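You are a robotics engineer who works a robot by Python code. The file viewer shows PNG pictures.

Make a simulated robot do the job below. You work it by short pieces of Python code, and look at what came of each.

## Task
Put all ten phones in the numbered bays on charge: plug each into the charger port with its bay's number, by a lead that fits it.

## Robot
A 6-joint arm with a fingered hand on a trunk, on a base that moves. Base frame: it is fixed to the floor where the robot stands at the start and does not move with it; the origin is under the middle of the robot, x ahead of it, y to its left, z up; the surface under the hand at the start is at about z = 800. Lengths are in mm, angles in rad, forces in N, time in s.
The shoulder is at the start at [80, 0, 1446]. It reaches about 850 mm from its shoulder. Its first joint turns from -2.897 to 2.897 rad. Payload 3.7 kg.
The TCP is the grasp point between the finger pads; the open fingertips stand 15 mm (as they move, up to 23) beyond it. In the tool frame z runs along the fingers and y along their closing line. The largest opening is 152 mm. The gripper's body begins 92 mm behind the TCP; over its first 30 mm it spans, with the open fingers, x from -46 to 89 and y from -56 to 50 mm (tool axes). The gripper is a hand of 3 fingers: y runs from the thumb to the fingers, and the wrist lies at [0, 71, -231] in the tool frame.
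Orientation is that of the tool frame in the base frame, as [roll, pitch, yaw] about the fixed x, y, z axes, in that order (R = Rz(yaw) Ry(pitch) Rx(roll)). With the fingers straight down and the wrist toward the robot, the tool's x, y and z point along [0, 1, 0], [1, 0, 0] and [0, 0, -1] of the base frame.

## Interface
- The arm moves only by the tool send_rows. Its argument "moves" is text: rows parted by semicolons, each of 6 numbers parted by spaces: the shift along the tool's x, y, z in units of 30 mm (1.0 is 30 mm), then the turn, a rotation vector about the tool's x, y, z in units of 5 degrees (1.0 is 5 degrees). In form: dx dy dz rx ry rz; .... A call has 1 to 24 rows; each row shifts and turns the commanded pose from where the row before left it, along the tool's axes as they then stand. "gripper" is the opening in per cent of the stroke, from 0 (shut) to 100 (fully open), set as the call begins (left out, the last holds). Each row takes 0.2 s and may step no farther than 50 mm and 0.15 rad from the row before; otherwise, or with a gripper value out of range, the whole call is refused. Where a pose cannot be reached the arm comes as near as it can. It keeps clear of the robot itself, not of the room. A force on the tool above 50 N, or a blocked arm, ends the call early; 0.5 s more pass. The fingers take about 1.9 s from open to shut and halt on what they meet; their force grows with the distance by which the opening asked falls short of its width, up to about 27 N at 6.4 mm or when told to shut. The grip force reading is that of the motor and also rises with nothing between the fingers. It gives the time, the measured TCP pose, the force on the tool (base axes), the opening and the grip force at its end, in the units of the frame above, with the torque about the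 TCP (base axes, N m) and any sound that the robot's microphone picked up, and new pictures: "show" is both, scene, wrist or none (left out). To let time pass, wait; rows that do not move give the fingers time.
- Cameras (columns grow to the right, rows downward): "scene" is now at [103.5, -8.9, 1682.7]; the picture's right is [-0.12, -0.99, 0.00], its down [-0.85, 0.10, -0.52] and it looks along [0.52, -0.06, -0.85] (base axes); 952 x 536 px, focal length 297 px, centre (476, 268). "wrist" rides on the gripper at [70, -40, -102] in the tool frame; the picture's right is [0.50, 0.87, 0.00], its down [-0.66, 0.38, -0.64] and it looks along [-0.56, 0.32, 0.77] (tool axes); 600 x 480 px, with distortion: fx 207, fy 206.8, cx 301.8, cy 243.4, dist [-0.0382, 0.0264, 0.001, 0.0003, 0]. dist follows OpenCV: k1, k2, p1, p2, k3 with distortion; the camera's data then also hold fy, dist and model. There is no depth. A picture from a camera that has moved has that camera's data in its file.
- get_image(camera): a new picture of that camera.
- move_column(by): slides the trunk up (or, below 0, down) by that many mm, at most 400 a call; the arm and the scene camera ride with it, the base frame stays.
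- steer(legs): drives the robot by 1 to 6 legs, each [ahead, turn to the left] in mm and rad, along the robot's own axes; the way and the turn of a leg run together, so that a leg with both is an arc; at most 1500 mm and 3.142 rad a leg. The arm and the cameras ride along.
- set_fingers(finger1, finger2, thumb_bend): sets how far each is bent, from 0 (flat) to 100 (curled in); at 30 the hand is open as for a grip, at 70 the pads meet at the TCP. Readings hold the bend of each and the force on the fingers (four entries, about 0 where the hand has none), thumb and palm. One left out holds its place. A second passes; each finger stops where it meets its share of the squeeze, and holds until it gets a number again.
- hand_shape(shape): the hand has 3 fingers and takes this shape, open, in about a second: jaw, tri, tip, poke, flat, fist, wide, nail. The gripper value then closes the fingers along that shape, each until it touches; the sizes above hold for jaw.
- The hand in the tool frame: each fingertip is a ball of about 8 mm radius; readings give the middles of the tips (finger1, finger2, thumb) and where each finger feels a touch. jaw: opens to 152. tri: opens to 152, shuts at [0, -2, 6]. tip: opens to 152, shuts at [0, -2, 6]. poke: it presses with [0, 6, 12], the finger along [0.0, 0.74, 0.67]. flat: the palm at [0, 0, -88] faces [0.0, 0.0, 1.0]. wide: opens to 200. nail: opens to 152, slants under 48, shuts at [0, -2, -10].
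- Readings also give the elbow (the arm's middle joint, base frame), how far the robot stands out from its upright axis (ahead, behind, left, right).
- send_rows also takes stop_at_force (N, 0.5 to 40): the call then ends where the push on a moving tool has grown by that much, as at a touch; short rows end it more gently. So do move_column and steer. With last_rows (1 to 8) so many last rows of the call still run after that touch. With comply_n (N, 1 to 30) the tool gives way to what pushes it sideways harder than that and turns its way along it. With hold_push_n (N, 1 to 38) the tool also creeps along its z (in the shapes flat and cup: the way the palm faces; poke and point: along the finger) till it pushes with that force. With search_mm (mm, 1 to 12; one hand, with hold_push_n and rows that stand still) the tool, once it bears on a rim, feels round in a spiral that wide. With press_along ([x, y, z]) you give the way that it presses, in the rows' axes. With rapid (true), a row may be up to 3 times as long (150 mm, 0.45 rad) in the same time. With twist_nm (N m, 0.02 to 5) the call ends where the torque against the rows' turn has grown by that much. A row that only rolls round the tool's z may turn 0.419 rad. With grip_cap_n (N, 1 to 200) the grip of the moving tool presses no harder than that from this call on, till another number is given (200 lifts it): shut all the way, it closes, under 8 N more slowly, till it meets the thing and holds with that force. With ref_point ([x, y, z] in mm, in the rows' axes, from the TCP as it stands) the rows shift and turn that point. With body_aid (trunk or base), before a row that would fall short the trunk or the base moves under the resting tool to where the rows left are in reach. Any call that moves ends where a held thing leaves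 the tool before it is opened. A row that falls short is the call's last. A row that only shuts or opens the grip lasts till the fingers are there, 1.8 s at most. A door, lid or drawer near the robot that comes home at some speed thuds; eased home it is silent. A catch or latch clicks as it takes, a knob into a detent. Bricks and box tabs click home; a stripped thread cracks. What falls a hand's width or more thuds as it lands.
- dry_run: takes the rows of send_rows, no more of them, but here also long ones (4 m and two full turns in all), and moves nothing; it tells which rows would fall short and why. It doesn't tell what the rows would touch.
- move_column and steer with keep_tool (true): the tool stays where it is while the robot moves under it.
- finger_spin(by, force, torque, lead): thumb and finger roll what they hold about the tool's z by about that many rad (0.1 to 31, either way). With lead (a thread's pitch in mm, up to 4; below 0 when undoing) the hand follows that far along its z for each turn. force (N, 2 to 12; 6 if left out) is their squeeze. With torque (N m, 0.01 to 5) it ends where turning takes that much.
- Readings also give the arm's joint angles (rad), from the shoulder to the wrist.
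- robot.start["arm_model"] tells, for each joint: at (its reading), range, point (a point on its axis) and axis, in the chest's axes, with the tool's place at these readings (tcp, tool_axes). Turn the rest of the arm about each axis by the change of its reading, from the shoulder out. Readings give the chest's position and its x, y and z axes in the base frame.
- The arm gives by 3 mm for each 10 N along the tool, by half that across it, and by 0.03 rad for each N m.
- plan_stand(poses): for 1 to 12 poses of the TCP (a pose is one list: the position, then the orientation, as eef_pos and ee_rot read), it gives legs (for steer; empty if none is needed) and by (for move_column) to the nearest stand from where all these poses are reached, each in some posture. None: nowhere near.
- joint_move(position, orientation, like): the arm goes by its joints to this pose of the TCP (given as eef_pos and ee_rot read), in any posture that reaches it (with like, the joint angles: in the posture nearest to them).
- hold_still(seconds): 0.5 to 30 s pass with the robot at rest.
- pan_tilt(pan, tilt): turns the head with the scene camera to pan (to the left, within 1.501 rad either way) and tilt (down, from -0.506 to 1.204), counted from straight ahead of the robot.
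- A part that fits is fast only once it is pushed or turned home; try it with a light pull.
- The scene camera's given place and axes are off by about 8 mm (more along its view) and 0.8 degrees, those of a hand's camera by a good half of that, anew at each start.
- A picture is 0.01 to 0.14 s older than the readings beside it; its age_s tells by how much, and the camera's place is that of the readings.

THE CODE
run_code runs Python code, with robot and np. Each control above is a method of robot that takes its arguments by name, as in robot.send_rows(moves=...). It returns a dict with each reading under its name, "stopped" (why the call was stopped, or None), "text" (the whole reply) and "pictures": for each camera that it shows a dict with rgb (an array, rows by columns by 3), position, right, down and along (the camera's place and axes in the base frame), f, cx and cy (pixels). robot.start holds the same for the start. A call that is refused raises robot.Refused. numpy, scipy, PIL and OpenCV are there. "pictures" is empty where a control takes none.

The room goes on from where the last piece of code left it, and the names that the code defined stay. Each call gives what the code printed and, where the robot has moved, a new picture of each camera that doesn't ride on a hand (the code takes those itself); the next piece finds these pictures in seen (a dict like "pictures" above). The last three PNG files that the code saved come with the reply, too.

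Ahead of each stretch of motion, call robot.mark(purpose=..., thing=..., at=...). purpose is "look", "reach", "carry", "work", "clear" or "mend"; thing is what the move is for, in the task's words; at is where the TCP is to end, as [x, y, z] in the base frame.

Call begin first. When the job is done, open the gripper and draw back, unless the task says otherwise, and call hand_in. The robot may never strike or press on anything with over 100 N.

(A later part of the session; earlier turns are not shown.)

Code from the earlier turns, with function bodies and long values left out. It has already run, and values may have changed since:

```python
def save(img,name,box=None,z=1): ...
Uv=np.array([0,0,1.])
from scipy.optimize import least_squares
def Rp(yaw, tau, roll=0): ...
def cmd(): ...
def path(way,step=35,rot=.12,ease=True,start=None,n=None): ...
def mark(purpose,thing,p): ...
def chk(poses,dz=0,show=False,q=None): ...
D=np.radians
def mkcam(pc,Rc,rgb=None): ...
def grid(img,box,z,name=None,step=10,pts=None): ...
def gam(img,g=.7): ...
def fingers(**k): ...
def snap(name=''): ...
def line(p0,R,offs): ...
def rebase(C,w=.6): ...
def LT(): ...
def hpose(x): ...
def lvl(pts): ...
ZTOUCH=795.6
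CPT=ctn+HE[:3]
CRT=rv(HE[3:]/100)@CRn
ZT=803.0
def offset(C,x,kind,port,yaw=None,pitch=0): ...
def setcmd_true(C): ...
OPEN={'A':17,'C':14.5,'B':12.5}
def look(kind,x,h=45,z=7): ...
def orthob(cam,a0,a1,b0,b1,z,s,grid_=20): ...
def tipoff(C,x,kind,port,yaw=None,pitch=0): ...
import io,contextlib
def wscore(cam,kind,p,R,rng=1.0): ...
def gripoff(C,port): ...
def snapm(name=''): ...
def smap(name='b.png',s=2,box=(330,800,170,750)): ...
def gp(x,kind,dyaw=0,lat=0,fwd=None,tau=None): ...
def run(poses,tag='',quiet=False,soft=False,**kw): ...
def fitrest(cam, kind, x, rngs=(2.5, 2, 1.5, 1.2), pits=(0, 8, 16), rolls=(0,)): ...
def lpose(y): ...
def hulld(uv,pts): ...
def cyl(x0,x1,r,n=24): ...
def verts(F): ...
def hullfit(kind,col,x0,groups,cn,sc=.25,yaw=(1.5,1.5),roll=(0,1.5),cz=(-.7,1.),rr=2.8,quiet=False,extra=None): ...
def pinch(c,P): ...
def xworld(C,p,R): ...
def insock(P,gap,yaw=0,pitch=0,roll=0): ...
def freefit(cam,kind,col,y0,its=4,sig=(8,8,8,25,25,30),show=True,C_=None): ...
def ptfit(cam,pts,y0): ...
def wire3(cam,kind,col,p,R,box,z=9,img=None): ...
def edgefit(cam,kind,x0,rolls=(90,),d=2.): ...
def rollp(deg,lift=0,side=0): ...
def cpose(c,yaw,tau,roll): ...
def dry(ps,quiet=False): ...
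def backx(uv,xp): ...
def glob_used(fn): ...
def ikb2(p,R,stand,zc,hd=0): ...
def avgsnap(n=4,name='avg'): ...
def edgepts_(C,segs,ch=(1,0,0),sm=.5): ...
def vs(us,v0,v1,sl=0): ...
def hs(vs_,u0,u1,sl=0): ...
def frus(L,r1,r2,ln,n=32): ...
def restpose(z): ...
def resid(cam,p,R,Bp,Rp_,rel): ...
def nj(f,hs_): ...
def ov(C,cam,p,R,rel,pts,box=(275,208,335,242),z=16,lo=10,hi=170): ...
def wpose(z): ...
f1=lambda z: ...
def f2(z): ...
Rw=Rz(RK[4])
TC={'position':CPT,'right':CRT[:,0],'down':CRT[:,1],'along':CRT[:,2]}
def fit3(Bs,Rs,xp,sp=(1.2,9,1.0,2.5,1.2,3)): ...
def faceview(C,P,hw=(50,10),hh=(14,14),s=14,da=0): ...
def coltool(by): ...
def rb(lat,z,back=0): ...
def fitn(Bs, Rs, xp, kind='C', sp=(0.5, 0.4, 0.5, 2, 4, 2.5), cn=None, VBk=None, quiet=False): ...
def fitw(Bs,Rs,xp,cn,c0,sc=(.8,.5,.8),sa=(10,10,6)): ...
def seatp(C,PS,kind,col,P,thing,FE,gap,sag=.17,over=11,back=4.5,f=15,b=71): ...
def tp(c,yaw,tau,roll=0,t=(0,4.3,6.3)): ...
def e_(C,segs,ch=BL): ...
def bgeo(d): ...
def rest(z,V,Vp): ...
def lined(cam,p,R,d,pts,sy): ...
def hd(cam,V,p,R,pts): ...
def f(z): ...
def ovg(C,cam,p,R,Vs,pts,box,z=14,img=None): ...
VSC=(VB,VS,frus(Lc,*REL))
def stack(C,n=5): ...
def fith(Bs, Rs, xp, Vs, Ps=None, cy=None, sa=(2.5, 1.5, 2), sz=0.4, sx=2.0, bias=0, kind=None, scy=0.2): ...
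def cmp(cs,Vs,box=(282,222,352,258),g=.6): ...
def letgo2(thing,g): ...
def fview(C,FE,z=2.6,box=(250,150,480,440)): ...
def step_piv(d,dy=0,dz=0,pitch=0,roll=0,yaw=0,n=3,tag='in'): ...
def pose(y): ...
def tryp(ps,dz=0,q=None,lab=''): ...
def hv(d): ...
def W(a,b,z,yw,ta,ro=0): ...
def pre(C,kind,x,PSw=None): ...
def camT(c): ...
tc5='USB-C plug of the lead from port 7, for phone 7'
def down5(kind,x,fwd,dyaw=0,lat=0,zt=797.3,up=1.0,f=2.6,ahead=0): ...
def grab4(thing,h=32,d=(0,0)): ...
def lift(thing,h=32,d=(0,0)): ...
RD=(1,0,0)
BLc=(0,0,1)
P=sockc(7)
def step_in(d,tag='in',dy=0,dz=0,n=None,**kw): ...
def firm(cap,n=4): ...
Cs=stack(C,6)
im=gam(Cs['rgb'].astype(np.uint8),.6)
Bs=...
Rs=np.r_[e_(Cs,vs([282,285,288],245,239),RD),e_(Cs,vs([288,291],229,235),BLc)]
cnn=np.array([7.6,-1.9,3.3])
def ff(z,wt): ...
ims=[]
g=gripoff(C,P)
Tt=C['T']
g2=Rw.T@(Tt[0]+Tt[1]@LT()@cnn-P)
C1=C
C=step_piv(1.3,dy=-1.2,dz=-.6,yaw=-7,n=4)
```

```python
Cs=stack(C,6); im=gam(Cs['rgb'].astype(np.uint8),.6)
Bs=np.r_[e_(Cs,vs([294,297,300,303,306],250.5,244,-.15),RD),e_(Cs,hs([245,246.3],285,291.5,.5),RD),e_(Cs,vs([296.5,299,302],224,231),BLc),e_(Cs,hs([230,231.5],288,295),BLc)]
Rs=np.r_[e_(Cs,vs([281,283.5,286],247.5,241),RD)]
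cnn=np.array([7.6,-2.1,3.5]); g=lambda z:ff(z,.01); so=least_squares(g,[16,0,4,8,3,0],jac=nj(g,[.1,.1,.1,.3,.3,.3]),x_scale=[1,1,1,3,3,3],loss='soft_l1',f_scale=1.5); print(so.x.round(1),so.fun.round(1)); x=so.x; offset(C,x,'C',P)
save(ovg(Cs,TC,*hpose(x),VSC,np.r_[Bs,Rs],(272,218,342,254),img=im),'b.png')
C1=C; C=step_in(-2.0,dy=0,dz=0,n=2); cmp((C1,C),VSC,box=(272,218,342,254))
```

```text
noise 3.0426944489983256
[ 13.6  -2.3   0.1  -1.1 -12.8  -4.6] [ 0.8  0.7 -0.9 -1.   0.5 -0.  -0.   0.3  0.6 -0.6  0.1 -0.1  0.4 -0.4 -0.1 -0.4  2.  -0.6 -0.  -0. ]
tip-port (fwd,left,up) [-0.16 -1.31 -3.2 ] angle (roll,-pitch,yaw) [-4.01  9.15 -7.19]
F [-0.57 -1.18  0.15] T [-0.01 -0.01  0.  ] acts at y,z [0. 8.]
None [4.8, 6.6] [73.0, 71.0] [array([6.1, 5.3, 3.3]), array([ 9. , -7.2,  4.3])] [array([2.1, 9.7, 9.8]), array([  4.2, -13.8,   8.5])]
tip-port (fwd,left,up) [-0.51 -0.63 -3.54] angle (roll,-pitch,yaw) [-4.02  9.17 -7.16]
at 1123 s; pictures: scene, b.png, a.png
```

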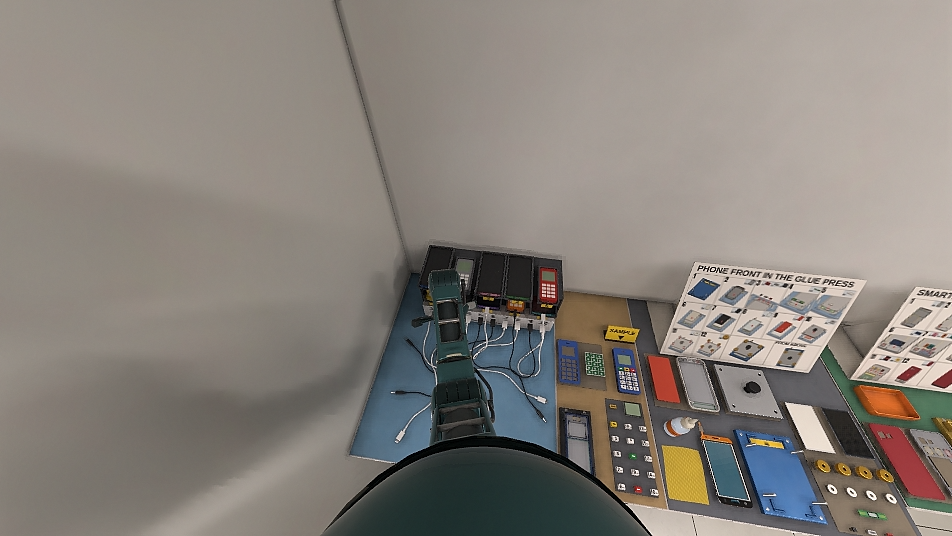

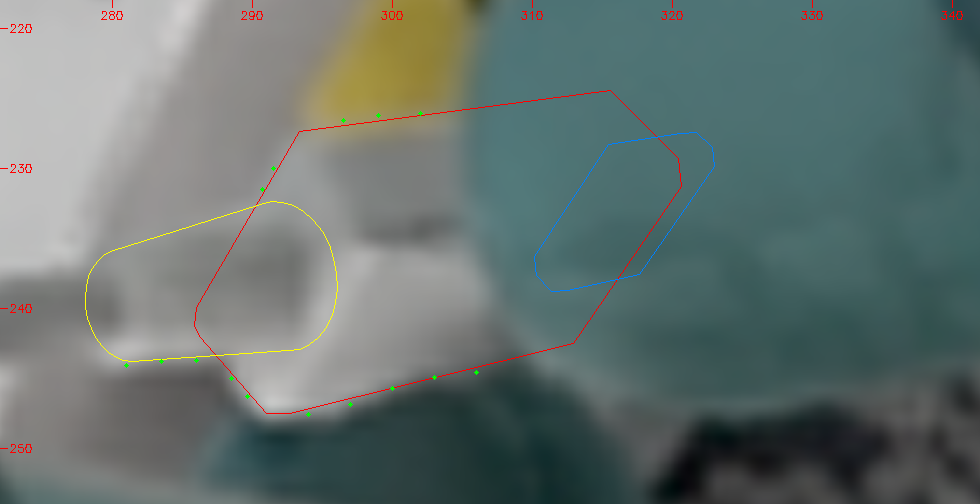

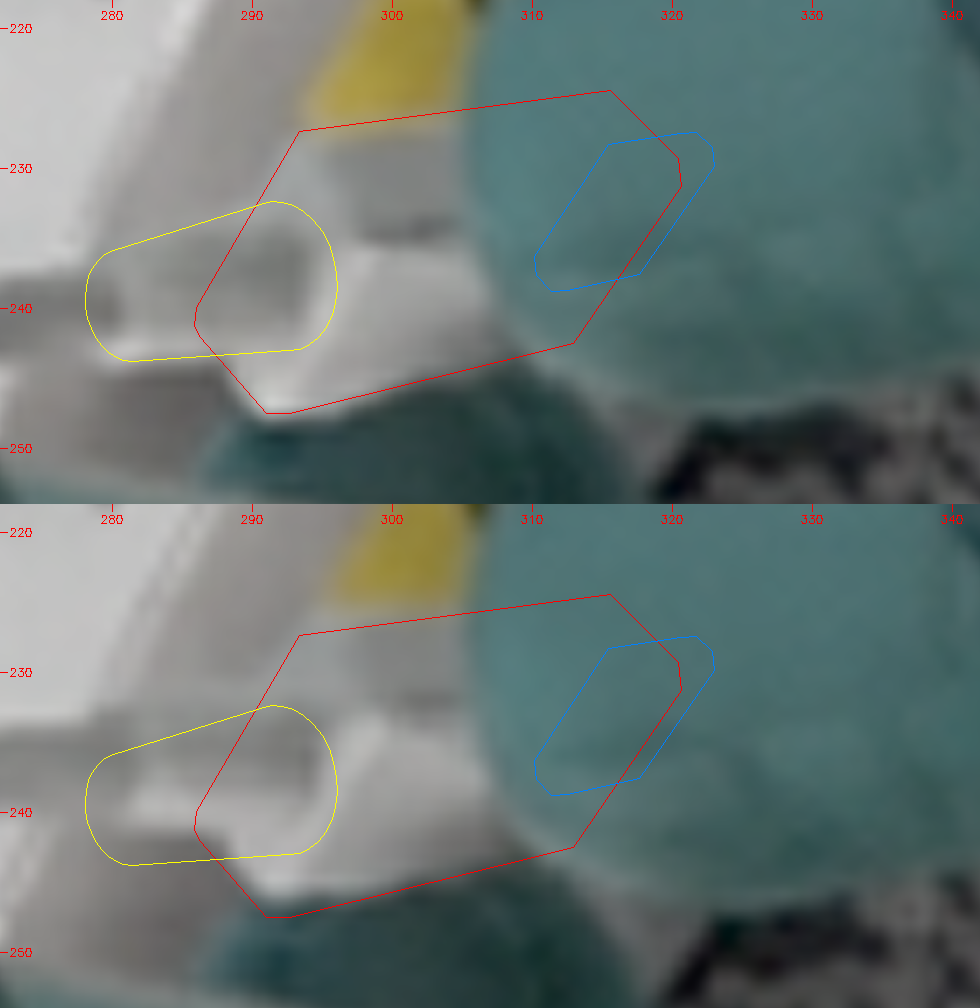

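```python
C1=C; g0=gripoff(C,P); C=step_in(-1.6,dy=-1.0,dz=0,n=2); cmp((C1,C),VSC,box=(272,218,342,254)); print(gripoff(C,P)-g0, C['T'][0]-C1['T'][0])
```

```text
F [-0.06 -0.02  0.04] T [ 0.01 -0.01  0.03] acts at y,z [30.  6.]
None [5.5, 5.6] [73.0, 71.0] [array([6.1, 5.2, 3.9]), array([ 8.2, -6.8,  3.7])] [array([2.1, 9.7, 9.8]), array([  3.7, -12.9,   9. ])]
tip-port (fwd,left,up) [-2.79 -0.73 -3.98] angle (roll,-pitch,yaw) [-4.04  9.19 -7.1 ]
[-2.67  0.08 -0.47] [-2.29 -0.1  -0.44]
at 1124 s; pictures: scene, a.png
```

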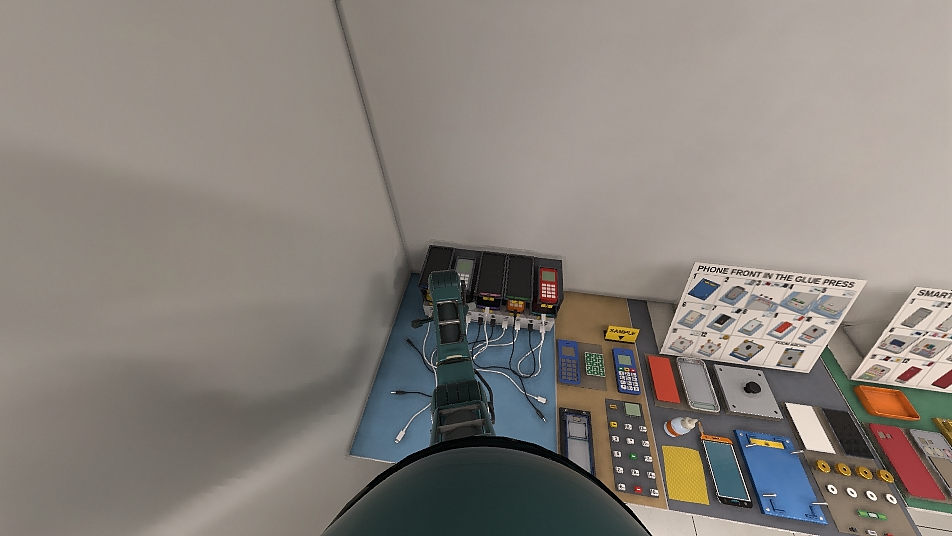

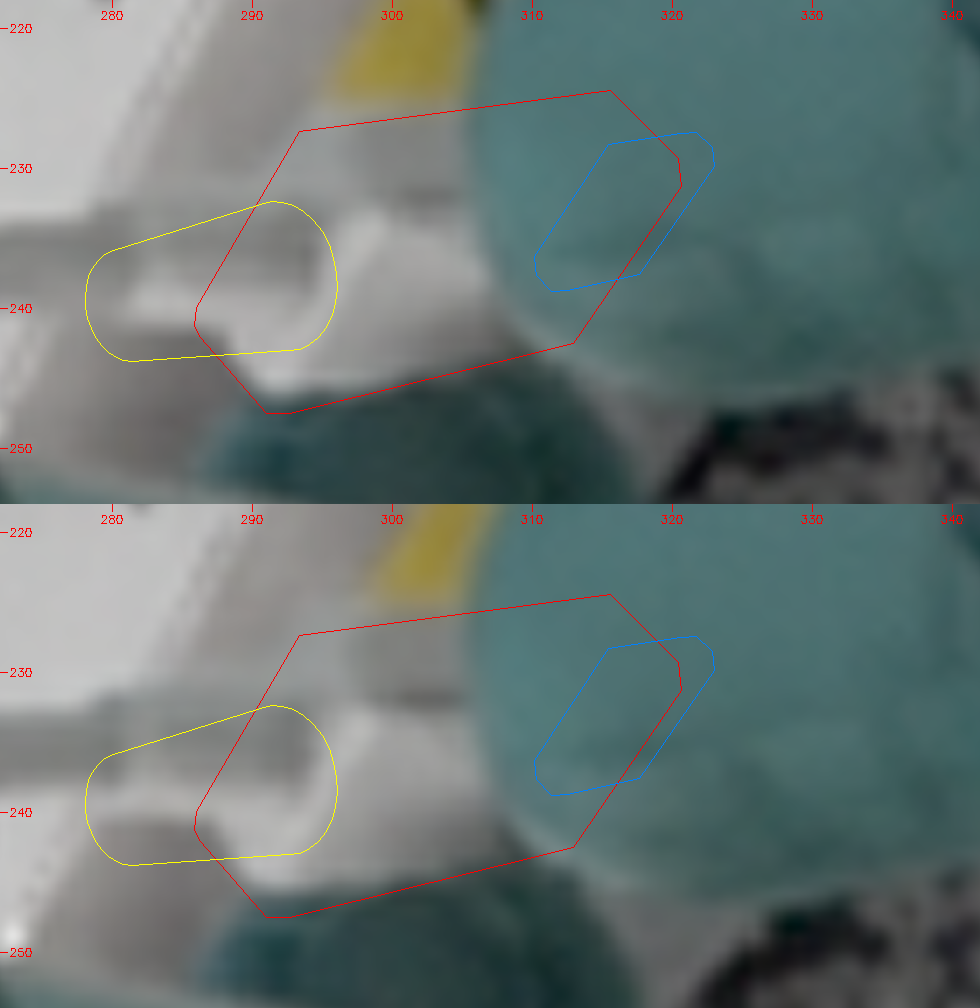

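```python
setcmd_true(C); p,R=cmd(); pl=np.array([512,405,805.]); Rl=Rp(D(-62),D(32))
ps=path([(p+[-25,0,0],R),W(630,503,893,-10,34),W(550,462,860,-36,34),(pl+[0,0,14],Rl),(pl,Rl)],step=34,rot=.12); c=chk(ps); print(len(ps),c[:2]); assert dry(ps)
mark('mend',tc5,pl); r=run(ps,'to mat'); print(lvl(r['fingertips'][:2]))
C=snap('low'); save(gam(C['rgb'],.8),'a.png',z=1.5); S=smap('b.png',box=(380,800,300,740),s=2)
```

```text
13 (np.float64(0.18), np.float64(0.0))
dry: ok
to mat t 1126.6 stop None p [514.1  403.69 805.5 ] err [ 2.1  -1.31  0.5 ] rerr [-0.   -0.   -0.05] F [ 0.24 -0.18  0.1 ] ff [5.5, 5.6, 0.1, 0.0, 0.1, 0.0] zc 1450.3
[array([2.1, 9.7, 9.8]), array([  3.7, -12.9,   9. ])]
at 1127 s; pictures: scene, a.png, b.png
```

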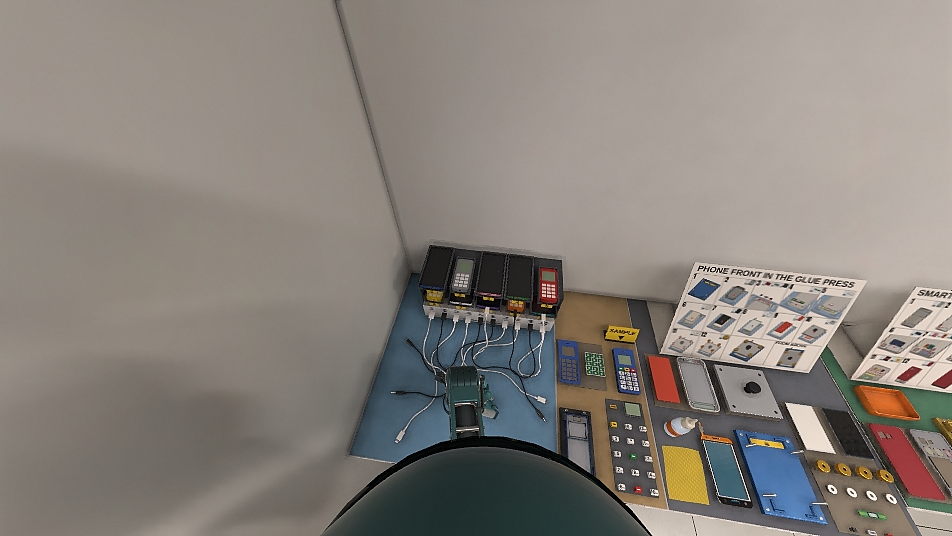

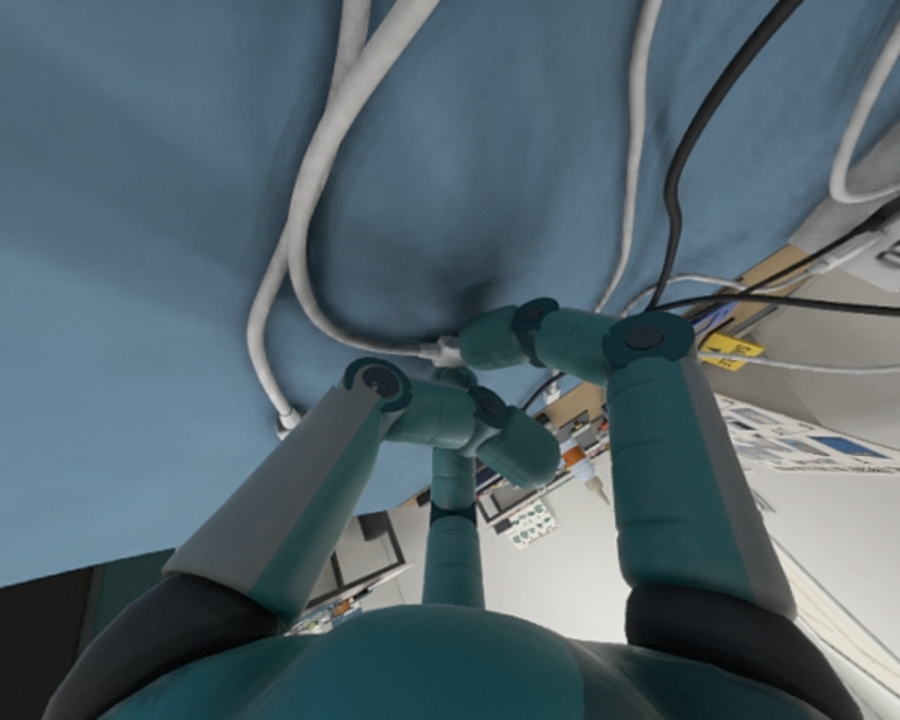

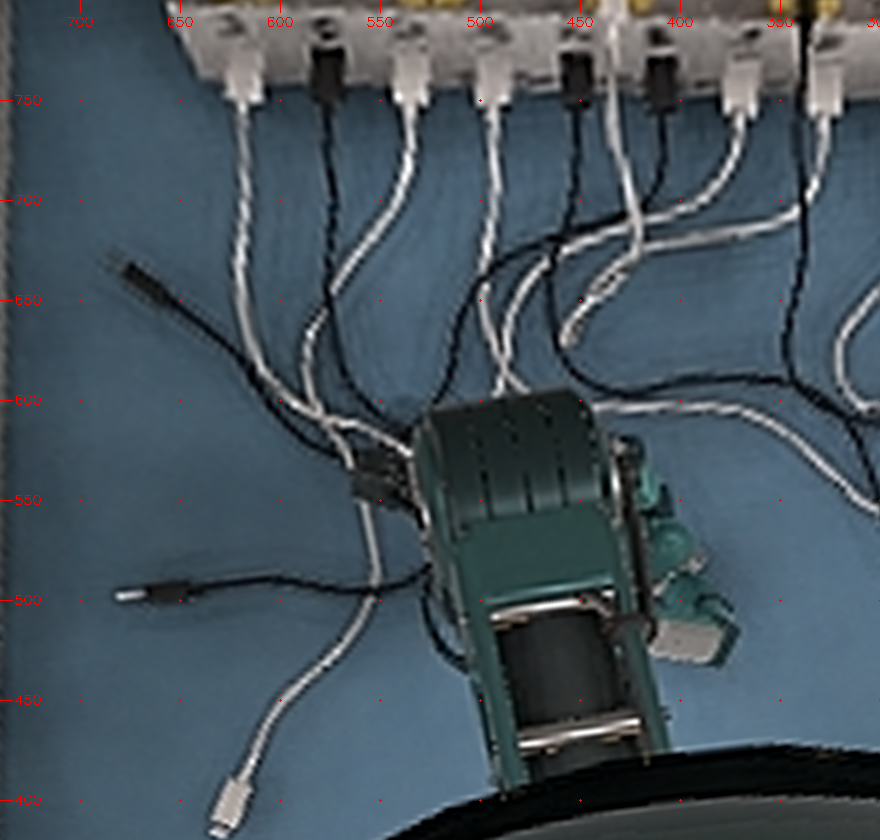

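```python
p,R=cmd(); G=gp(np.array([519,390,D(-62)]),'C',0,0,19)
ps=[(p+[0,0,-2],R),(p+[0,0,-2],R),(p+[0,0,-1],R),(p+[0,0,6],R)]; ps+=path([(G[0]+[0,0,27],G[1])],start=ps[-1],step=10,rot=.11)
r=run(ps,'let go',gripper=OPEN['C'],grip_cap_n=200); fingers(thumb_bend=100)
C=snap('hover'); rebase(C,.8); cam=mkcam(cmd()[0]+cmd()[1]@CPT,cmd()[1]@CRT,C['rgb']); C['cam']=cam
save(gam(orthob(cam,470,570,340,460,806,7),.8),'b.png'); xC=look('C',np.array([519,390,D(-62)]))
```

```text
let go t 1128.2 stop None p [511.71 405.67 822.2 ] err [ 1.63 -1.11 -0.4 ] rerr [-0.01  0.12  0.01] F [ 0.16 -0.12  0.5 ] ff [0.1, 0.0, 0.0, 0.1, 0.1, 0.1] zc 1450.3
fingers None [70.0, 70.0, 98.0] [(19.4, -10.3), (20.5, -9.8), (-27.3, -37.0)] [0.0, 0.0, 0.1, 0.1, 0.0, 0.0]
plug [527.22 384.27] -51.4 shift [ 8.22 -5.73] 0.94 16 118
at 1130 s; pictures: scene, b.png, a.png
```

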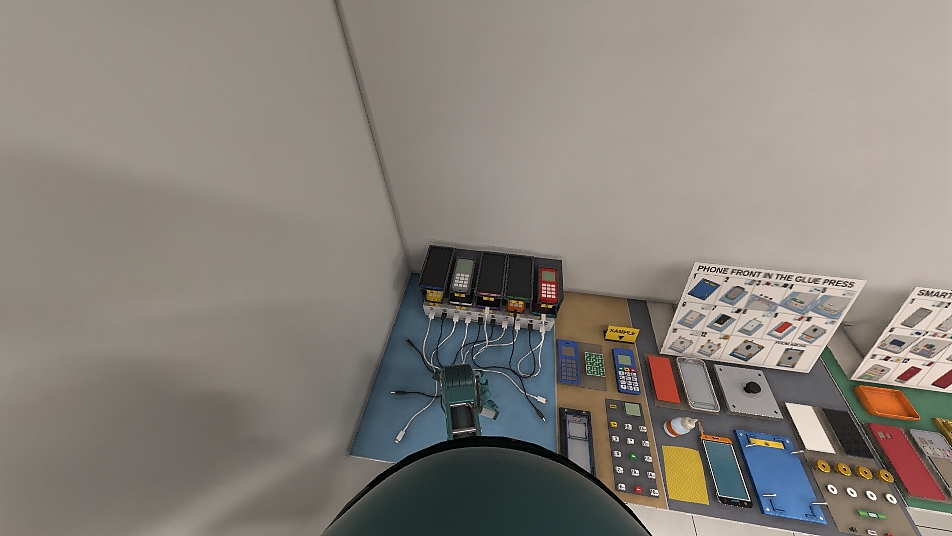

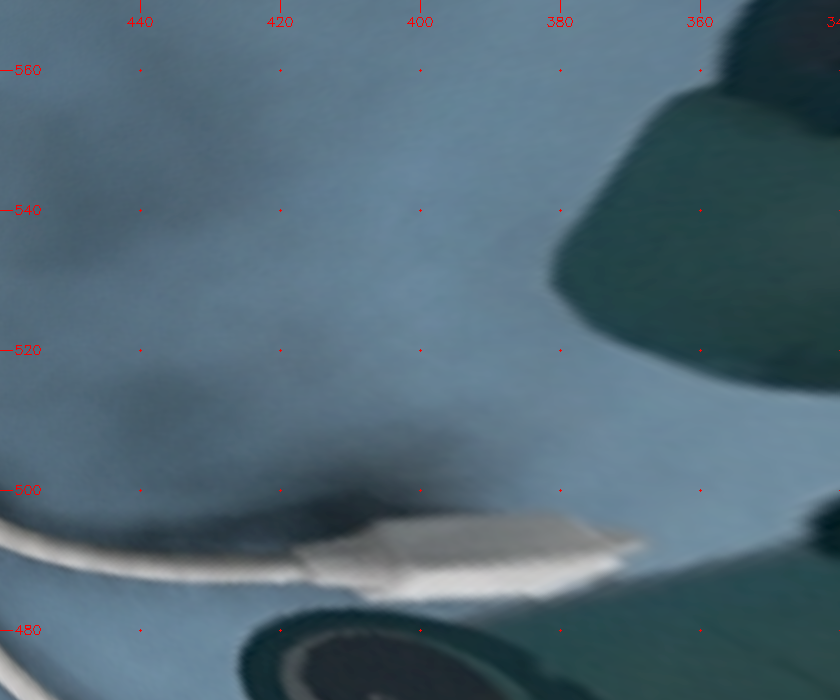

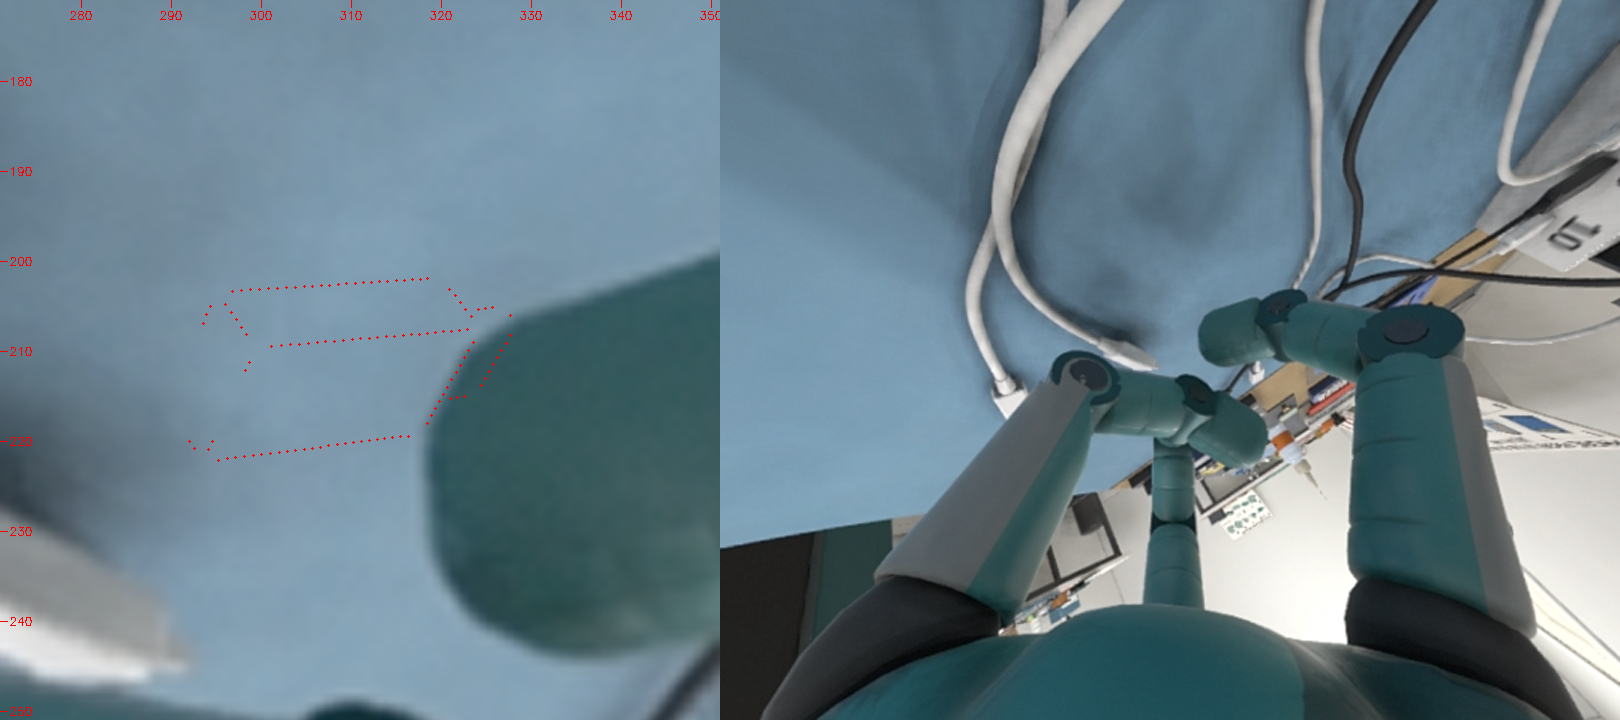

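```python
Cs=stack(C,4); box=(245,215,305,255); im=gam(Cs['rgb'].astype(np.uint8),.9)
res=[]
with contextlib.redirect_stdout(io.StringIO()):
    for a_ in (491,495,499):
        for b_ in (380,385,390):
            y,PSx=fitrest(cam,'C',np.array([a_,b_,D(-88)]),pits=(0,10),rolls=(0,30,60,90)); res.append((wscore(cam,'C',*PSx),y,PSx))
res.sort(key=lambda t:-t[0]); print([(round(s,1),np.r_[y[:2],np.degrees(y[2:])].round(1).tolist()) for s,y,_ in res[:4]])
save(np.vstack([grid(im,box,14),wire3(cam,'C','w',*res[0][2],box=box,z=14,img=im)]),'a.png')
```

```text
noise 4.429592314913491
[(81.5, [494.6, 390.4, -80.4, -9.9, 39.6]), (81.0, [494.3, 389.9, -81.6, -8.5, 39.6]), (74.2, [492.6, 384.6, -87.0, -0.2, 38.4]), (73.1, [494.5, 390.8, -98.9, 24.7, 66.0])]
at 1130 s; pictures: a.png
```

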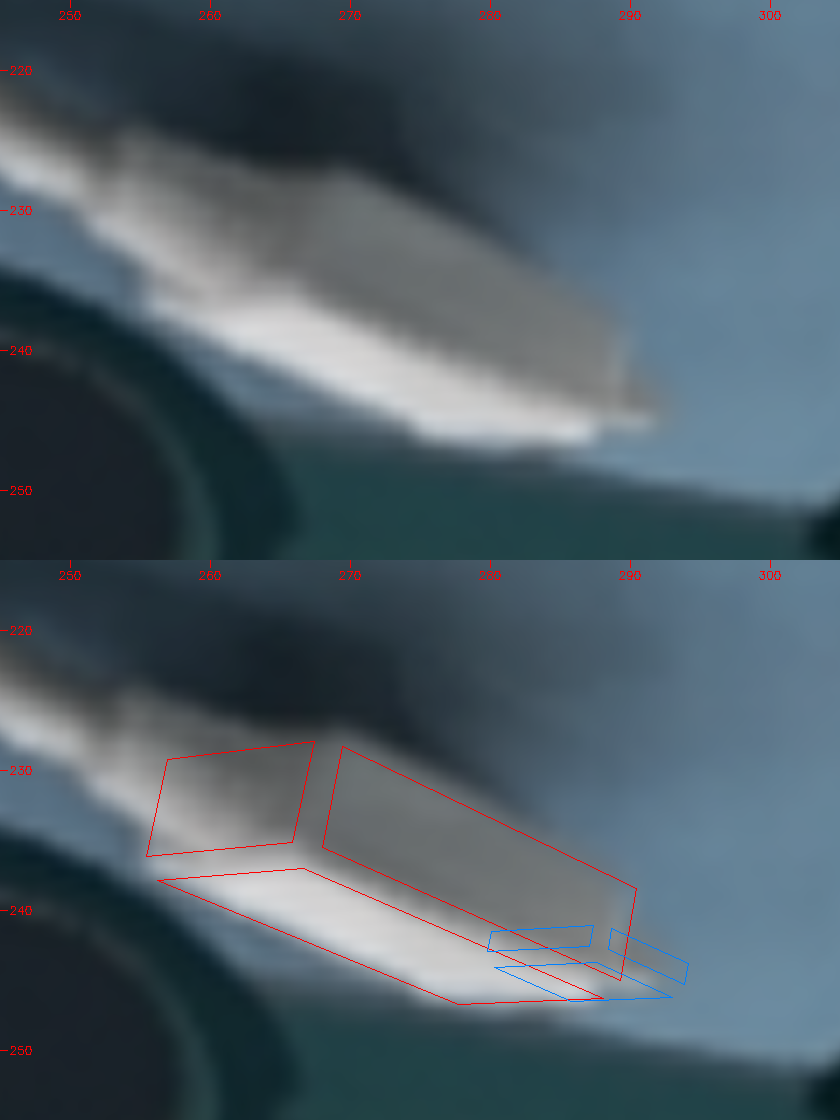

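```python
xC=np.array([494,388,D(-84)]); G=gp(xC,'C',fwd=19); mark('mend',tc5,G[0])
ps=path([(G[0]+[0,0,29],G[1])],step=10,rot=.1); print(chk(ps+[G])[:2]); r=run(ps,'hover')
C=snap('hover'); rebase(C,.6); cam=mkcam(cmd()[0]+cmd()[1]@CPT,cmd()[1]@CRT,C['rgb']); C['cam']=cam
Cs=stack(C,4); box=(265,195,325,235); im=gam(Cs['rgb'].astype(np.uint8),.9); res=[]
with contextlib.redirect_stdout(io.StringIO()):
    for a_ in (491,495,499):
        for b_ in (383,387,391):
            y,PSx=fitrest(cam,'C',np.array([a_,b_,D(-84)]),pits=(-8,0),rolls=(0,35)); res.append((wscore(cam,'C',*PSx),y,PSx))
res.sort(key=lambda t:-t[0]); print([(round(s,1),np.r_[y[:2],np.degrees(y[2:])].round(1).tolist()) for s,y,_ in res[:4]])
save(np.vstack([grid(im,box,14),wire3(cam,'C','w',*res[0][2],box=box,z=14,img=im)]),'a.png'); save(gam(C['rgb'],.8),'b.png',z=1.5)
```

```text
(np.float64(0.493), np.float64(0.0))
hover t 1131.1 stop None p [491.3  408.05 824.4 ] err [-0.71  1.15 -0.2 ] rerr [0.09 0.18 0.12] F [-0.35  0.53  0.  ] ff [0.1, 0.1, 0.1, 0.0, 0.1, 0.0] zc 1450.3
noise 3.9355486172046383
[(81.0, [495.1, 389.6, -81.5, -8.8, 38.0]), (79.4, [494.4, 388.4, -83.9, -6.2, 38.1]), (75.4, [494.2, 389.9, -84.4, -6.5, 38.4]), (73.0, [494.1, 384.2, -84.4, -3.0, 37.6])]
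at 1131 s; pictures: scene, a.png, b.png
```

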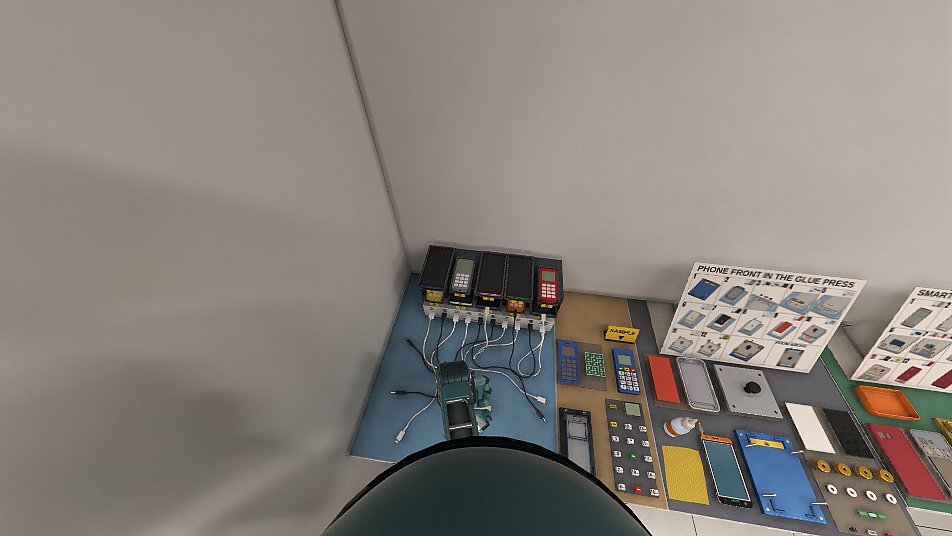

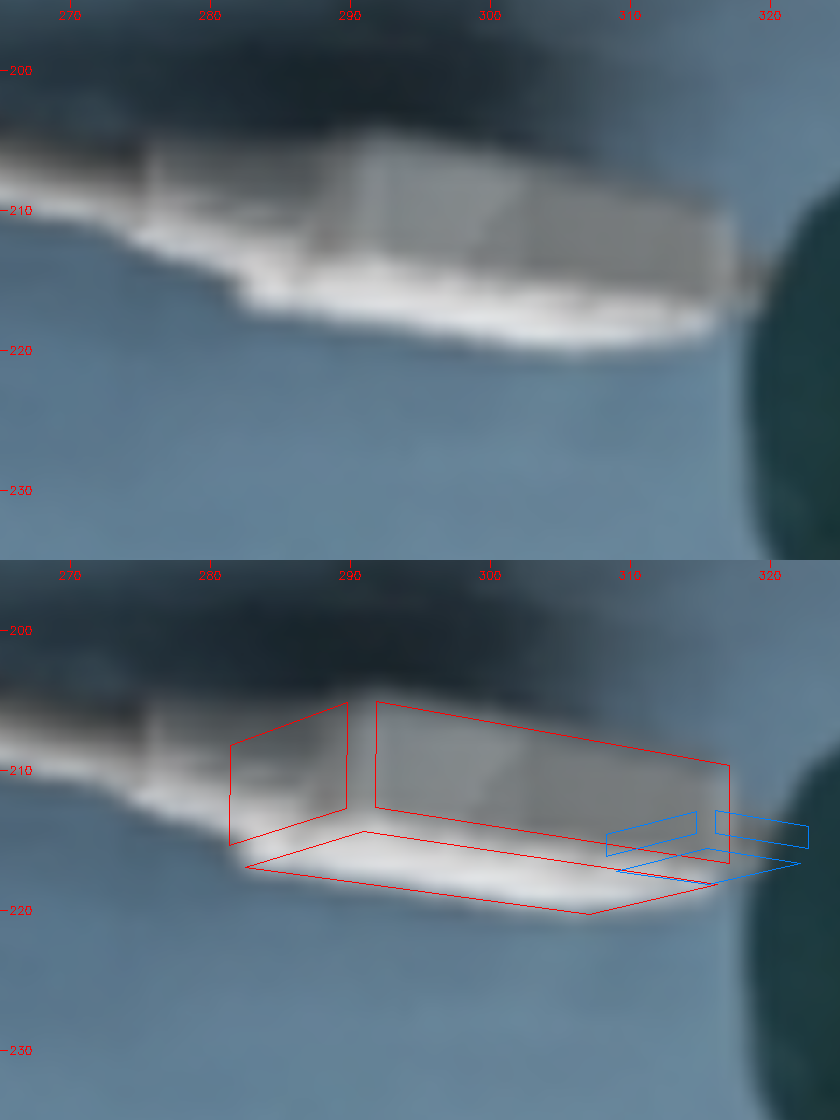

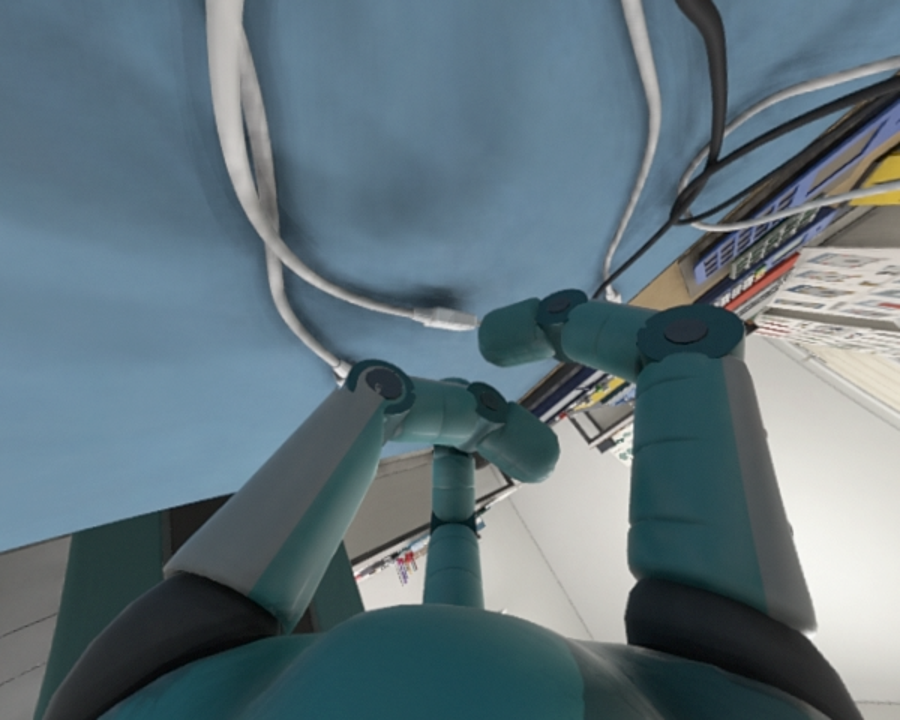

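```python
xC=np.array([495.1,389.6,D(-82)]); G=gp(xC,'C',lat=-13.3,fwd=16); g=G[0]+Uv*(797.8-ZTOUCH+6.4); R=G[1]
mark('mend',tc5,g)
run(path([(g+[0,0,14],R),(g+[0,0,5],R)],step=9,ease=False),'near',quiet=True)
r=run(line(g,R,[(0,0,d) for d in (3,1.5,.5,-.5,-1.5,-2.5,-3.5)]),'press',stop_at_force=2.4); print(r['finger forces'][:2],r.get('touch'))
C=snapm('press'); save(grid(gam(C['rgb'],.9),(265,195,365,265),9),'b.png')
G2=gp(xC+[3.4,.5,0],'C',fwd=19); p=cmd()[0]
r=run(path([(p+[0,0,10],R),(G2[0]+[0,0,26],R)],step=9),'up')
C=snap('hover'); rebase(C,.6); cam=mkcam(cmd()[0]+cmd()[1]@CPT,cmd()[1]@CRT,C['rgb']); C['cam']=cam; res=[]
with contextlib.redirect_stdout(io.StringIO()):
    for a_ in (493,497,501):
        for b_ in (385,389,393):
            y,PSx=fitrest(cam,'C',np.array([a_,b_,D(-82)]),pits=(-8,0),rolls=(0,35)); res.append((wscore(cam,'C',*PSx),y,PSx))
res.sort(key=lambda t:-t[0]); print([(round(s,1),np.r_[y[:2],np.degrees(y[2:])].round(1).tolist()) for s,y,_ in res[:4]])
box=(265,195,335,240); im=gam(C['rgb'],.9); save(np.vstack([grid(im,box,12),wire3(cam,'C','w',*res[0][2],box=box,z=12,img=im)]),'a.png')
```

```text
press t 1134.1 stop None p [480.57 402.82 800.5 ] err [ 0.86 -0.77 -0.2 ] rerr [ 0.12 -0.1  -0.28] F [0.83 0.75 0.2 ] ff [0.0, 0.0, 0.1, 0.0, 0.1, 0.1] zc 1450.3
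[0.0, 0.0] None
up t 1135.7 stop None p [497.96 408.97 822.  ] err [2.1  0.05 0.4 ] rerr [ 0.13 -0.16 -0.22] F [-0.95 -0.41  0.4 ] ff [0.0, 0.0, 0.0, 0.0, 0.0, 0.0] zc 1450.3
[(52.7, [490.7, 389.6, -84.2, -15.7, 25.9]), (45.6, [490.5, 393.2, -85.1, -3.7, -11.8]), (39.7, [492.4, 383.6, -97.4, -1.4, 32.9]), (37.1, [494.7, 394.8, -91.1, -1.5, 3.0])]
at 1136 s; pictures: scene, b.png, a.png
```

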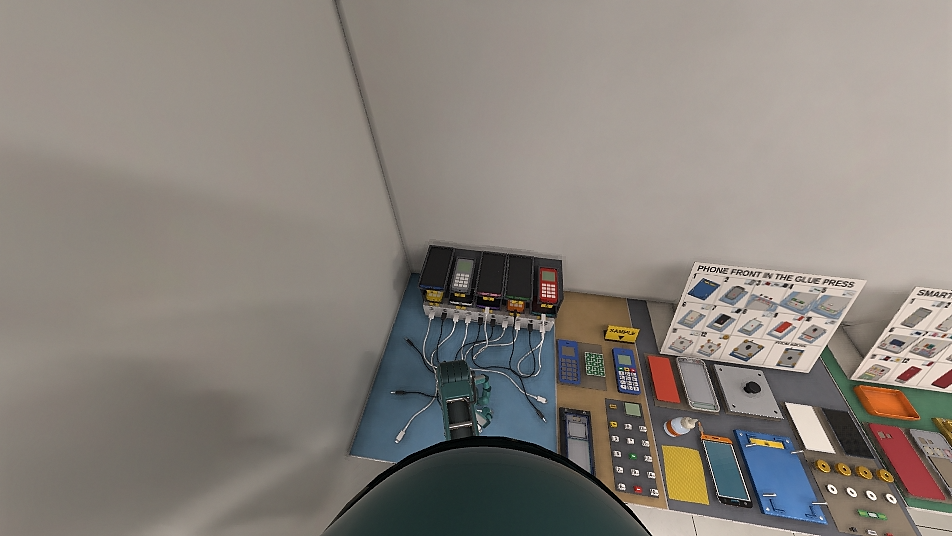

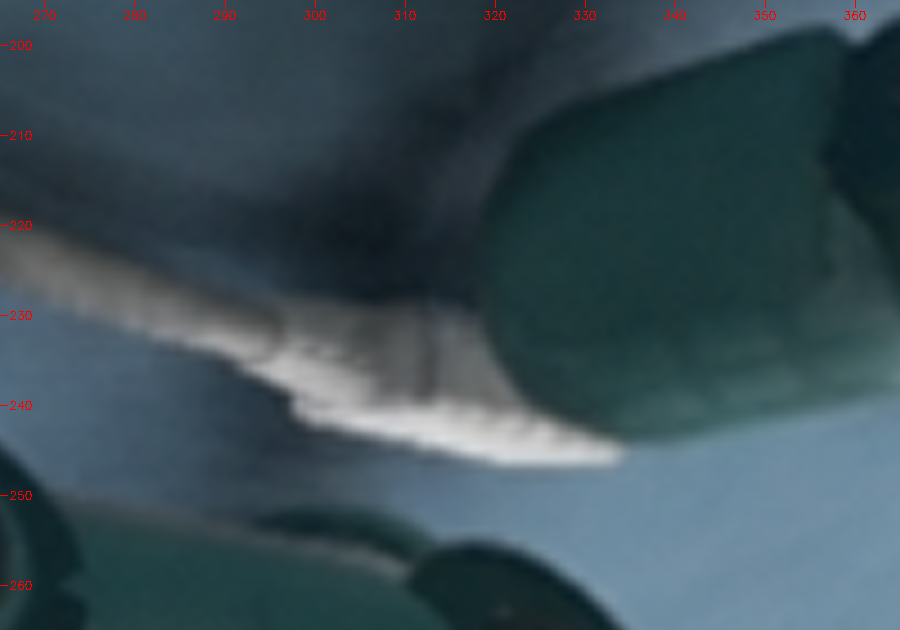

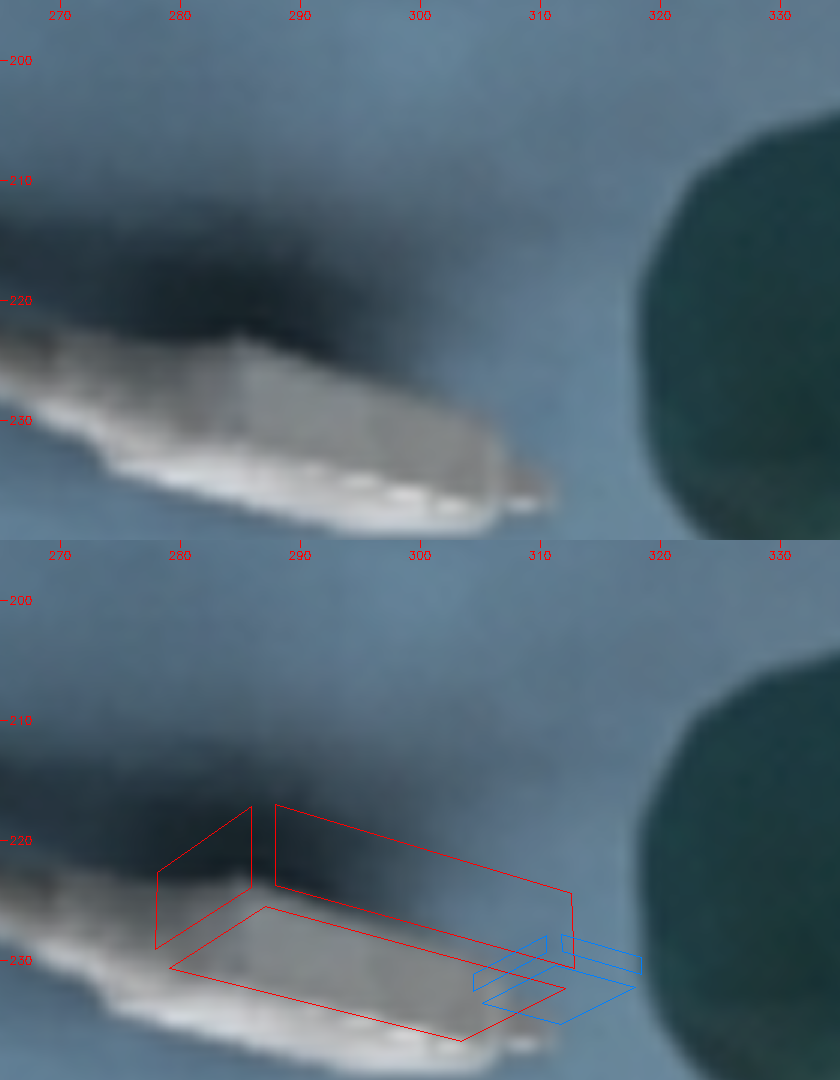

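```python
res=[]
with contextlib.redirect_stdout(io.StringIO()):
    for a_ in (478,481,484):
        for b_ in (385,389,393):
            y,PSx=fitrest(cam,'C',np.array([a_,b_,D(-88)]),pits=(-8,),rolls=(38,)); res.append((wscore(cam,'C',*PSx),y,PSx))
res.sort(key=lambda t:-t[0]); print([(round(s,1),np.r_[y[:2],np.degrees(y[2:])].round(1).tolist()) for s,y,_ in res[:4]])
box=(255,210,325,250); save(wire3(cam,'C','w',*res[0][2],box=box,z=12,img=im),'c.png')
xC=res[0][1][:3].copy()
```

```text
[(73.7, [483.6, 388.6, -92.1, -7.0, 37.7]), (73.7, [483.6, 388.6, -92.0, -7.0, 37.7]), (71.4, [484.3, 389.7, -90.3, -8.9, 37.9]), (54.6, [476.9, 389.6, -78.1, -20.9, -8.4])]
at 1136 s; pictures: c.png
```

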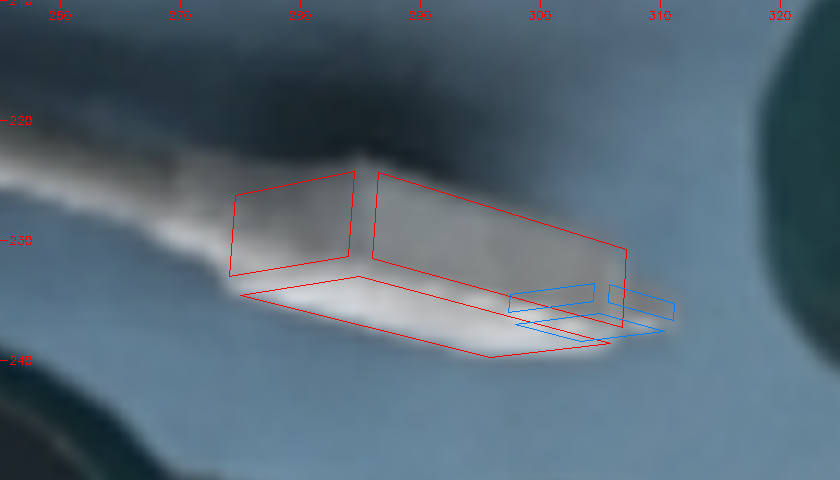

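```python
tN=(0,9.9,-10); f_=hv(-92); c=np.array([483.6,388.6,ZT+12.6])-f_*14.5+np.array([1,0,0])*.8
T=tp(c,-92,33,12,t=tN); print(T[0]); mark('mend',tc5,T[0])
run(path([(T[0]+[0,0,14],T[1]),(T[0]+[0,0,3],T[1])],step=9,rot=.09,ease=False),'near',quiet=True,grip_cap_n=12)
r=run(line(T[0],T[1],[(0,0,d) for d in (1.5,.5,-.5,-1.5,-2.5,-3.5,-2.3)]),'touch',stop_at_force=2.4,last_rows=1)
C1=snapm('down')
r=fingers(finger1=100,finger2=100); print(lvl(r['fingertips'][:2]),r.get('touch') and lvl([q for q in r['touch'][:2] if q is not None]))
C=snapm('closed'); save(np.vstack([grid(gam(c_['rgb'],.9),(275,210,365,265),10) for c_ in (C1,C)]),'a.png')
```

```text
[487.87 405.85 802.12]
{'stopped in row 7': "the force on the tool changed by as much as was asked; the commanded pose now lies on the row's line, as far along as the tool got"}
touch t 1139.2 stop stopped in row 7: the force on the tool changed by as much as was asked; the commanded pose now lies on the row's line, as far along as the tool got p [486.38 404.78 798.9 ] err [0. 0. 0.] rerr [0. 0. 0.] F [0.29 0.54 0.9 ] ff [0.0, 0.4, 0.0, 0.0, 0.1, 0.0] zc 1450.3
fingers None [75.0, 72.0, 100.0] [(11.5, -14.9), (15.6, -10.9), (-27.9, -45.6)] [5.4, 6.5, 0.1, 0.0, 0.0, 0.1]
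[array([-2.6, 10.1, 15.7]), array([  1.8, -13.1,  13.6])] [array([-0.4,  2.8, 12.6]), array([ 3.4, -7.9,  6.3])]
at 1140 s; pictures: scene, a.png
```

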